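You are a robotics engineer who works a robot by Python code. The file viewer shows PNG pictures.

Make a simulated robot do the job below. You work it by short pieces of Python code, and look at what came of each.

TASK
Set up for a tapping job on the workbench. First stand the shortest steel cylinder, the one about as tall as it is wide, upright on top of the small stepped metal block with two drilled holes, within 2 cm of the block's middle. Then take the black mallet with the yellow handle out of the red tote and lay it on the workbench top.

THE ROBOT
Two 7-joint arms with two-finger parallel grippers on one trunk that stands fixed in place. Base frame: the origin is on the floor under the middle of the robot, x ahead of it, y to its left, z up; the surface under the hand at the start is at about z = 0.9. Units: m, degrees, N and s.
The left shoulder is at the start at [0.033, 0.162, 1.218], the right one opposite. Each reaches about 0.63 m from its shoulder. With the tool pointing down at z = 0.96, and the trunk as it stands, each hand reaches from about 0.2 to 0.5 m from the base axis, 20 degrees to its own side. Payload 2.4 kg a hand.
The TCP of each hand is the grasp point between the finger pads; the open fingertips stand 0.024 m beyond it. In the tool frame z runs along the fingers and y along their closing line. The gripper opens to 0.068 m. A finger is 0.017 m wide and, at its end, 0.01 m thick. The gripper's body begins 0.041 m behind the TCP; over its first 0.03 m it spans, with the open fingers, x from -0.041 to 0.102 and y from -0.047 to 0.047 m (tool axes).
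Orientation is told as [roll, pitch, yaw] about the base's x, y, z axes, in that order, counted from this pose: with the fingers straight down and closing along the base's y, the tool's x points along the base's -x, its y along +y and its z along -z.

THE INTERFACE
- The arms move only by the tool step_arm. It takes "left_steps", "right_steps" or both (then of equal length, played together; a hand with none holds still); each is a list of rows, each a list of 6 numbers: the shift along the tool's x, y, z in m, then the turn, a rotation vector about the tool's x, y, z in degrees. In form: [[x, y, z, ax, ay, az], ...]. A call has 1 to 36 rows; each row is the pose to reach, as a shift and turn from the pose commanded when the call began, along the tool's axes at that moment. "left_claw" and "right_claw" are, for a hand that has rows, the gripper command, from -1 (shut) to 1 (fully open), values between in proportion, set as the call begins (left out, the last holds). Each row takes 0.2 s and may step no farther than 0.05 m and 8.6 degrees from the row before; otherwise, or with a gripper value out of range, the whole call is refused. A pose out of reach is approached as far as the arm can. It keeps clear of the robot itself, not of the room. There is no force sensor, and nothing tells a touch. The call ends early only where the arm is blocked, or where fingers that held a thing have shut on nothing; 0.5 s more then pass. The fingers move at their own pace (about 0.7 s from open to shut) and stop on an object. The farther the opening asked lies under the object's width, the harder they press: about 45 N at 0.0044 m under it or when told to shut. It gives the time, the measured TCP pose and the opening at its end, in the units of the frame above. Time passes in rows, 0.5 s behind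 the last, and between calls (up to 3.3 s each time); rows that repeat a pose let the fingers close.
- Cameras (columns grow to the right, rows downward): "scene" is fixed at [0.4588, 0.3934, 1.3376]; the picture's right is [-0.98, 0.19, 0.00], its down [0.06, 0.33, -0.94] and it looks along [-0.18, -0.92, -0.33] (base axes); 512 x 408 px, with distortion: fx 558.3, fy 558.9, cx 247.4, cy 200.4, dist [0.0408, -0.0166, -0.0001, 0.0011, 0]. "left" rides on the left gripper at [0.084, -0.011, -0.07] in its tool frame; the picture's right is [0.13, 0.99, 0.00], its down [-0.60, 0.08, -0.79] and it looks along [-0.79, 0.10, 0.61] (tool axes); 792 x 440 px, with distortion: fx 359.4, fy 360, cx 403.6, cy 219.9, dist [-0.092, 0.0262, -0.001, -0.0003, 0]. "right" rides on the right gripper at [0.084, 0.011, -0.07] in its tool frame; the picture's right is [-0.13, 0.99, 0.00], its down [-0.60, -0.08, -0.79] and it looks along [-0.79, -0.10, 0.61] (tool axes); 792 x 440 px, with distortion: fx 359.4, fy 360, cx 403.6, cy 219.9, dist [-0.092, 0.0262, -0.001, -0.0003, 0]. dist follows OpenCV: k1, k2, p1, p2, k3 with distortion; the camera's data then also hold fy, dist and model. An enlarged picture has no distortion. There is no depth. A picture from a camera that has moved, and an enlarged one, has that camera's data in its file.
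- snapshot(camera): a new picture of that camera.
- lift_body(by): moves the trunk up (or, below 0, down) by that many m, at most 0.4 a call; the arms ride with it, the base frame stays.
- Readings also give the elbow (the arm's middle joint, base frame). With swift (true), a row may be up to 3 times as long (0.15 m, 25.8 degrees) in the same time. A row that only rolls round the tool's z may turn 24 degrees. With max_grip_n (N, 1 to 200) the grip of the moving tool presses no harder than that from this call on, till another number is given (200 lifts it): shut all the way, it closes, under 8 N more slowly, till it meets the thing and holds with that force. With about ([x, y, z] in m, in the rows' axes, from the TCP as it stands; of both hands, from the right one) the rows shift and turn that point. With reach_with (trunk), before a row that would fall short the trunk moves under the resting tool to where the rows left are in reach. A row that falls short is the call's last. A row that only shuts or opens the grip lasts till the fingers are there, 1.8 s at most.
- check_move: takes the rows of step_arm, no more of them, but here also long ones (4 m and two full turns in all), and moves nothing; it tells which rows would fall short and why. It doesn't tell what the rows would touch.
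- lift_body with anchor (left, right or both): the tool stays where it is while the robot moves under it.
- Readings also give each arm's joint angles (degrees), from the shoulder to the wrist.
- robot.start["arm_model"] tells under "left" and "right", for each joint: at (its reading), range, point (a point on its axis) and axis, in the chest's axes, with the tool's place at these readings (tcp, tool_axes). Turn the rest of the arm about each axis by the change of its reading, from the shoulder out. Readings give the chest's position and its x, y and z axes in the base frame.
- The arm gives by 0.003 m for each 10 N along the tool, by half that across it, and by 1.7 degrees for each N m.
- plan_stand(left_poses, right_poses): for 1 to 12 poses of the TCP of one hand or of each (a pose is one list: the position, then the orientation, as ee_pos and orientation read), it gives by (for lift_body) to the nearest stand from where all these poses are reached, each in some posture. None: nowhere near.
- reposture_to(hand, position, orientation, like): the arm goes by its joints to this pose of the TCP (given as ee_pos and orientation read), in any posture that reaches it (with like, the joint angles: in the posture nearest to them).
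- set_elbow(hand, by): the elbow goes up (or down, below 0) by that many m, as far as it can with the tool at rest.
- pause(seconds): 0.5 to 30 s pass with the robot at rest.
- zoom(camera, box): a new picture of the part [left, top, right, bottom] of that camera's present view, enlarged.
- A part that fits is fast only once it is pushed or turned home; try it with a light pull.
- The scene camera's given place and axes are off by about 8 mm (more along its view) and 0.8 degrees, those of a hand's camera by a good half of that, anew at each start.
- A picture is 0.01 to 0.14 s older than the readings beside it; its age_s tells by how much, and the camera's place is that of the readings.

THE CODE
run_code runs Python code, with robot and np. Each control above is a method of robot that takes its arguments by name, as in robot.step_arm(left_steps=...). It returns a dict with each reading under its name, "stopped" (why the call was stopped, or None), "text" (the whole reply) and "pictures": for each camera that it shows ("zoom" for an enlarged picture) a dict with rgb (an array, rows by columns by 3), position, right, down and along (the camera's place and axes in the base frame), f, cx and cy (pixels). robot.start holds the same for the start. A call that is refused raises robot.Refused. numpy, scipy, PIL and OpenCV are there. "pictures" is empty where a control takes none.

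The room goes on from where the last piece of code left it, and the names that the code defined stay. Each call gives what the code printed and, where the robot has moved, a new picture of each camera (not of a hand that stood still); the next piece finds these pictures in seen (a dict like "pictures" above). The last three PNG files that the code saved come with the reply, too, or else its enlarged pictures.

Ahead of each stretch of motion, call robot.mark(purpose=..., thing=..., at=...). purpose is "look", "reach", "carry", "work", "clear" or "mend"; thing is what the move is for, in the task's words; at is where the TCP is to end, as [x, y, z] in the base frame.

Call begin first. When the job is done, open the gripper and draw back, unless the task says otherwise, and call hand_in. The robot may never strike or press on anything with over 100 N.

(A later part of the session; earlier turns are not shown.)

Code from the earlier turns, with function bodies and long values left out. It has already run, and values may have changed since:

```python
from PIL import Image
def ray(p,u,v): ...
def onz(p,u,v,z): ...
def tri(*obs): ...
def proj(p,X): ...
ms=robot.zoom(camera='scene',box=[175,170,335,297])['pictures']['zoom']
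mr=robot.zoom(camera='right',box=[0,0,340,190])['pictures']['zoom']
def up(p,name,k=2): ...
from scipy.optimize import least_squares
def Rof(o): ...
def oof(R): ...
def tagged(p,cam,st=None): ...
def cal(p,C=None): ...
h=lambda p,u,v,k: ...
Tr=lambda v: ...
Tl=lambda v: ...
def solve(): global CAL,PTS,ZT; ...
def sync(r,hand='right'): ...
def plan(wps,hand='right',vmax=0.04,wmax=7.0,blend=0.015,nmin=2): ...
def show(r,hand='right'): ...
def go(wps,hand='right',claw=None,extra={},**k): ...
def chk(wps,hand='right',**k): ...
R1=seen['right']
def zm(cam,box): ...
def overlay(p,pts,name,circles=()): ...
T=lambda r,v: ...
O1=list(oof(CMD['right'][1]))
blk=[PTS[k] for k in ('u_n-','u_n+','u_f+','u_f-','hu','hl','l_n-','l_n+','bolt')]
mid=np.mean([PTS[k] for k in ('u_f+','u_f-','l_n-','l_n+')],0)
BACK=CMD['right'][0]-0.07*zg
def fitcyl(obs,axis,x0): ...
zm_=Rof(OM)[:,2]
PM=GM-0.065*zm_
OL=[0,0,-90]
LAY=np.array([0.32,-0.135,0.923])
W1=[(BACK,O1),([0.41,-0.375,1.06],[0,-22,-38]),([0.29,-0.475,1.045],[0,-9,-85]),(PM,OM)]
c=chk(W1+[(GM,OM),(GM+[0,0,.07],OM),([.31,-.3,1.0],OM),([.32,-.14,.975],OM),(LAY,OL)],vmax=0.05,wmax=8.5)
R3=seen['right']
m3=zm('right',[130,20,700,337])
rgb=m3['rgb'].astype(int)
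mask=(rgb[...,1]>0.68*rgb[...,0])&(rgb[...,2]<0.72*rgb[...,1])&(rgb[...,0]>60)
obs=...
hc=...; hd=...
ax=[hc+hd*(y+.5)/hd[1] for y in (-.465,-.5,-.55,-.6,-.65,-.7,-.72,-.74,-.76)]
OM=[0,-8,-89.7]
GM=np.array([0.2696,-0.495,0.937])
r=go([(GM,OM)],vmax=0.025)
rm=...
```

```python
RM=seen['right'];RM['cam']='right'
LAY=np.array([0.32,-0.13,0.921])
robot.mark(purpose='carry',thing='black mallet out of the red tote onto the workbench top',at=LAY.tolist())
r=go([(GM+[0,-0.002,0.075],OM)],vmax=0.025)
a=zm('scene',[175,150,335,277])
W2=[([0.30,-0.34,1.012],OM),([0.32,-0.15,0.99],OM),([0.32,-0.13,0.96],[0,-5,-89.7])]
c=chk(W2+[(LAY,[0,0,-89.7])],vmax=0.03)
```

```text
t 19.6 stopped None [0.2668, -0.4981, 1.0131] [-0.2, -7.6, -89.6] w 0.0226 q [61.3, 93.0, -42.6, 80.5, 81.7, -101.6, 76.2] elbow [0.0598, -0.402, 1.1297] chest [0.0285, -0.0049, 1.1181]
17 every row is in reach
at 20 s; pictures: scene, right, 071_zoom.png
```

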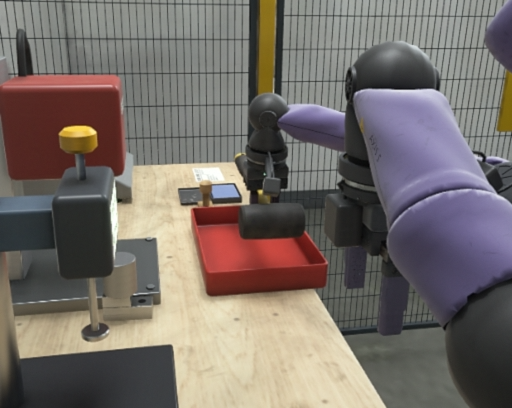

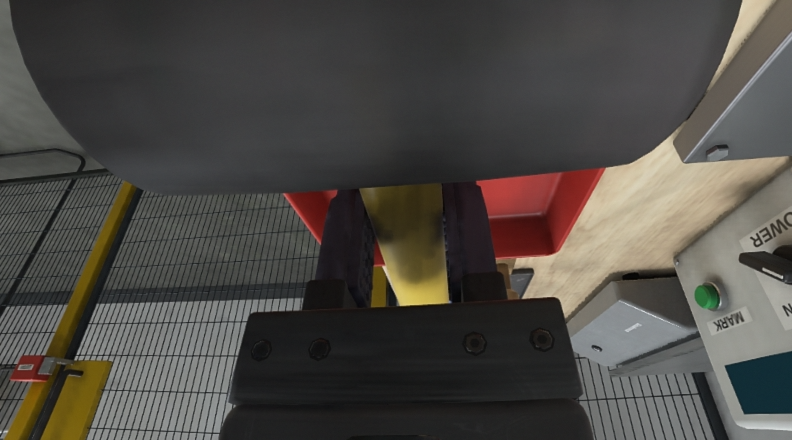

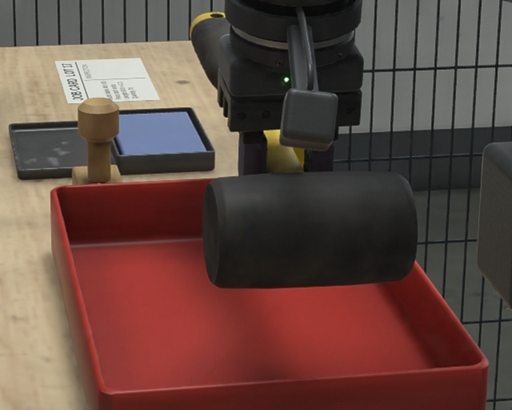

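```python
a_l=a;r_l=r
LAY=np.array([0.33,-0.133,0.922])
robot.mark(purpose='carry',thing='black mallet out of the red tote onto the workbench top',at=LAY.tolist())
W2=[([0.30,-0.36,1.012],OM),([0.33,-0.17,0.978],[0,-5,-89.7]),([0.33,-0.133,0.957],[0,-4,-89.7])]
r=go(W2,vmax=0.032,blend=0.02)
a=zm('scene',[150,230,370,405])
```

```text
t 22.8 stopped None [0.3273, -0.1313, 0.9591] [0.1, -3.9, -89.5] w 0.0226 q [87.6, 46.5, -77.9, 118.5, 86.4, -101.7, 160.5] elbow [0.2244, -0.3178, 1.0952] chest [0.0297, -0.001, 1.1174]
at 23 s; pictures: scene, right, 075_zoom.png
```

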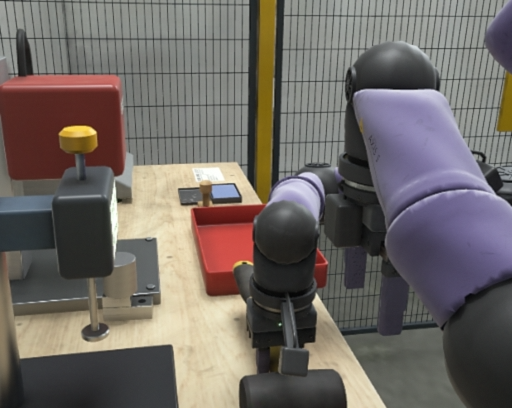

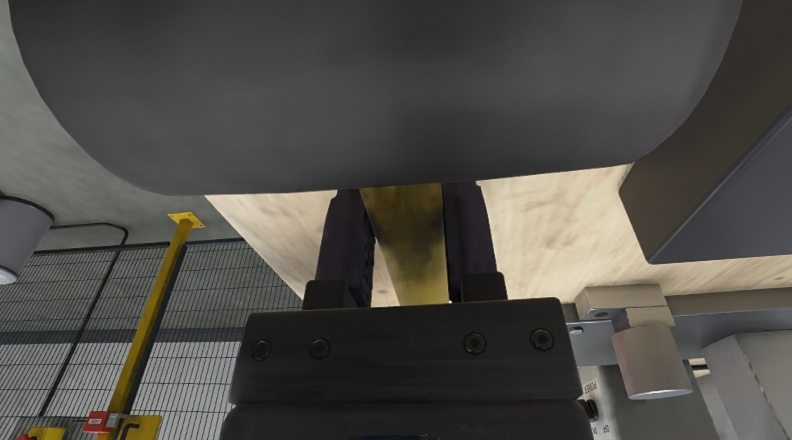

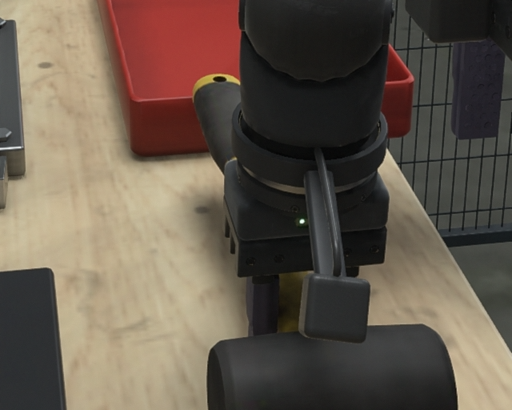

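```python
def pose(r): return np.array(r['right_ee_pos']),Rof(r['right_orientation'])
def back(p,r):  # camera moved into the frame of the mallet as it lay in the tote
    q=cal(p);p1,R1_=pose(r);p0,R0_=pose(rm);M=R0_@R1_.T
    q['position']=p0+M@(q['position']-p1)
    for k in('right','down','along'):q[k]=M@q[k]
    return q
hole,e=tri((cal(ms),215.5,68),(back(a_l,r_l),218,16),(back(a,r),220,79));print('hole',hole,e)
rays=[ray(cal(p),u,v) for p,u,v in [h(R1,300,325,4),h(R1,690,770,4),(mr,372,0),(mr,525,255),(ms,225,254),(ms,390,249)]]
rays+=[ray(back(a_l,r_l),*uv) for uv in ((235,176),(390,172),(235,288),(390,283))]+[ray(back(a,r),*uv) for uv in ((240,338),(410,325))]+[ray(cal(RM),*uv) for uv in ((200,195),(400,185),(600,167))]
def res(x):
    c=np.array([.27,x[0],x[1]]);d=np.array([1,x[2],x[3]])
    return [abs((o-c)@np.cross(d,r_))/np.linalg.norm(np.cross(d,r_))-x[4] for o,r_ in rays]
o=least_squares(res,[-.437,.93,0,0,.027]);print(o.x,o.fun)
HC=np.array([.27,o.x[0],o.x[1]]);HR=o.x[4]
p0,Rm0=pose(rm)
for pit in (-4,-2,-1,0,1):
    M=Rof([0,pit,-89.6])@Rm0.T;t=np.array([.3273,-.1313,.9245])
    f=lambda X:t+M@(np.array(X)-p0)
    print(pit,'head bottom',round(f(HC)[2]-HR,4),'grip underside',f([.27,-.69,.9435]),'hole',f(hole))
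```

```text
hole [ 0.2693 -0.7126  0.97  ] [0.00071980102972425, 0.000548189631310237, 0.00018770130786833995]
[-0.4357  0.9307  0.0048  0.0289  0.0284] [-0.0001 -0.0007 -0.0006 -0.      0.0002 -0.0005 -0.0004 -0.0002 -0.0001
  0.0001 -0.0007 -0.0007  0.0013  0.0018  0.0006]
-4 head bottom 0.8955 grip underside [ 0.3282 -0.325   0.9212] hole [ 0.3274 -0.3491  0.9462]
-2 head bottom 0.8977 grip underside [ 0.3282 -0.3247  0.9144] hole [ 0.3274 -0.3498  0.9386]
-1 head bottom 0.8987 grip underside [ 0.3282 -0.3245  0.911 ] hole [ 0.3274 -0.35    0.9348]
0 head bottom 0.8998 grip underside [ 0.3282 -0.3243  0.9077] hole [ 0.3274 -0.3501  0.931 ]
1 head bottom 0.9009 grip underside [ 0.3282 -0.3239  0.9043] hole [ 0.3274 -0.3502  0.9272]
at 23 s; pictures: none, as the robot has not moved
```

```python
sync(r)
LAY=np.array([0.3273,-0.1313,0.9245]);OL=[0,0.5,-89.6]
c=chk([(LAY,OL)],vmax=0.012)
if 'every row' in c['text']:
    robot.mark(purpose='carry',thing='black mallet onto the workbench top',at=LAY.tolist())
    r=go([(LAY,OL)],vmax=0.012)
    l=robot.snapshot(camera='left')['pictures']['left'];Image.fromarray(l['rgb']).save('a.png')
    a=zm('scene',[190,270,360,405]);overlay(a,[],'b.png')
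```

```text
5 every row is in reach
t 24.3 stopped None [0.3289, -0.1314, 0.9247] [-0.3, 0.7, -89.8] w 0.0226 q [81.4, 49.0, -78.9, 118.0, 82.1, -94.0, 157.5] elbow [0.2174, -0.326, 1.0763] chest [0.03, -0.0013, 1.1172]
at 24 s; pictures: scene, right, a.png, b.png
```

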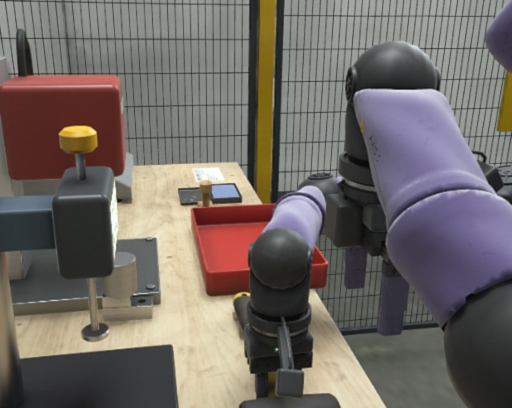

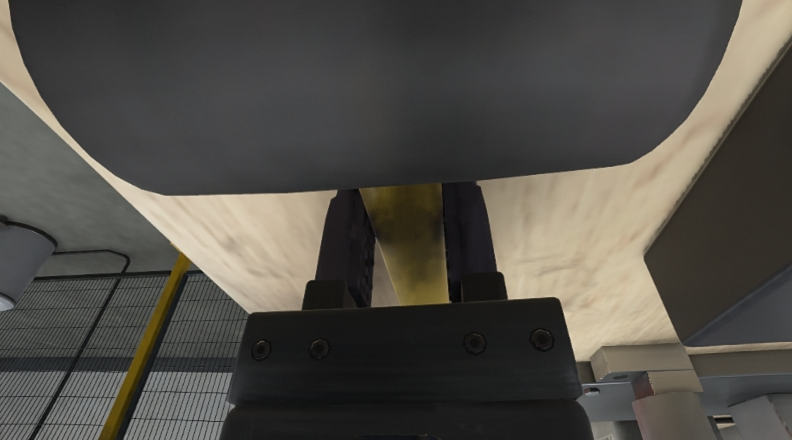

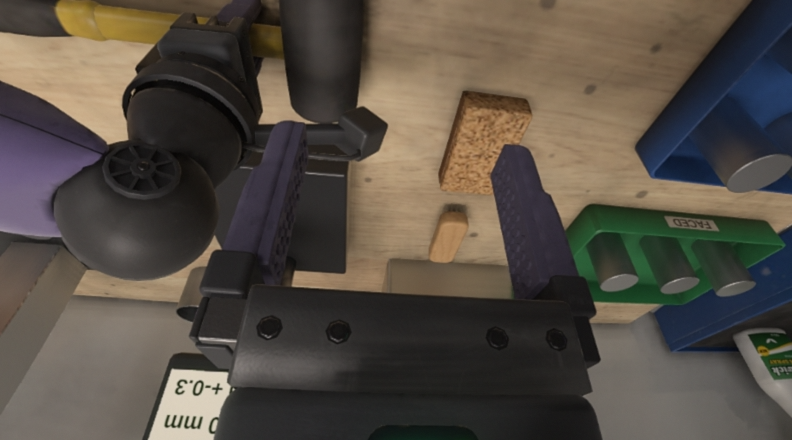

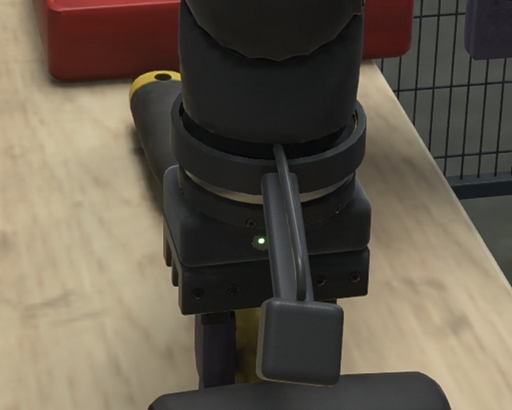

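```python
END=np.array([0.30,-0.25,1.06])
W3=[(LAY+[0,-0.025,0.06],OL),(END,[0,0,-80])]
c=chk(W3,vmax=0.03)
robot.mark(purpose='clear',thing='black mallet with the yellow handle',at=END.tolist())
r=robot.step_arm(right_steps=[[0]*6],right_claw=1);show(r)
if 'every row' in c['text'] and r['right_grip_width']>0.06:
    r=go(W3,vmax=0.03)
l=robot.snapshot(camera='left')['pictures']['left'];Image.fromarray(l['rgb']).save('a.png')
fs=zm('scene',[75,245,175,325]);fl=zm('left',[0,120,170,260])
cb=np.array([0.5095,-0.3698,0.938]);circ=[(cb,.024),(cb+[0,0,.0505],.024)]
overlay(fs,[mid],'b.png',circ);overlay(fl,blk,'c.png',circ)
```

```text
9 every row is in reach
t 25.0 stopped None [0.3292, -0.1313, 0.9247] [0.0, 0.6, -89.8] w 0.0677 q [81.4, 49.0, -78.9, 117.8, 82.0, -94.0, 157.4] elbow [0.2174, -0.326, 1.0763] chest [0.0295, -0.0009, 1.1173]
t 27.2 stopped None [0.3012, -0.2513, 1.0587] [0.1, 0.0, -80.0] w 0.0678 q [96.5, 70.7, -63.2, 116.3, 103.2, -114.4, 128.5] elbow [0.1461, -0.3815, 1.1278] chest [0.0295, -0.0026, 1.1176]
at 27 s; pictures: scene, right, a.png, b.png, c.png
```

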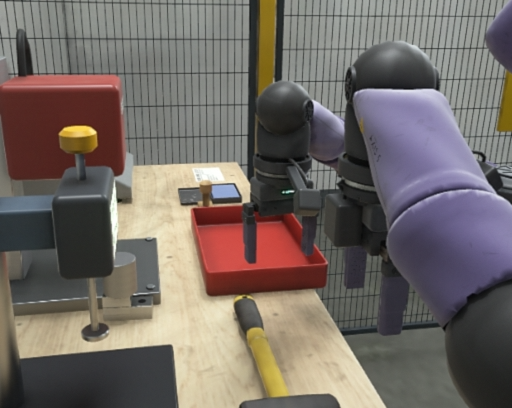

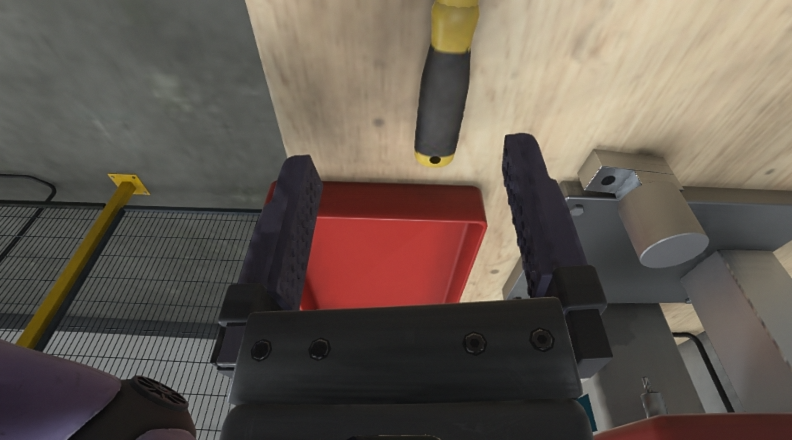

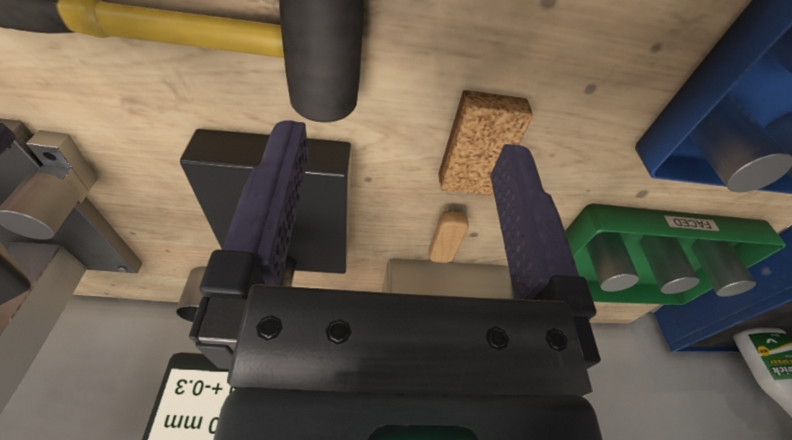

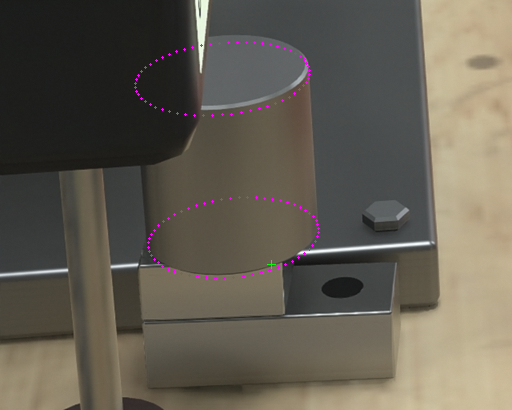

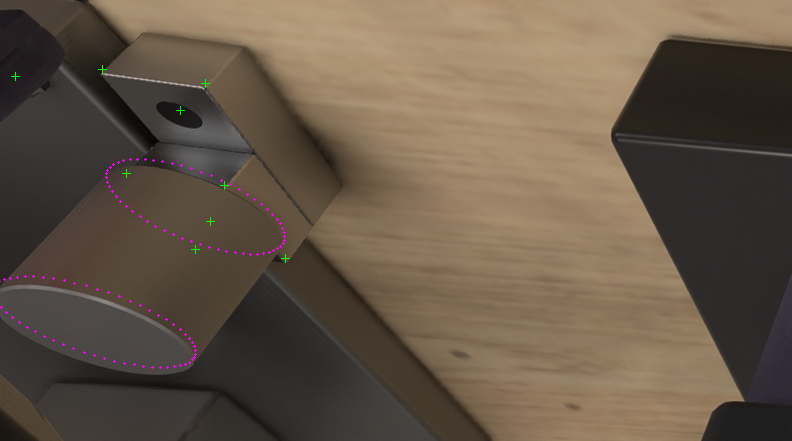

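Request:
hand_in()

```text
Handed in.
```

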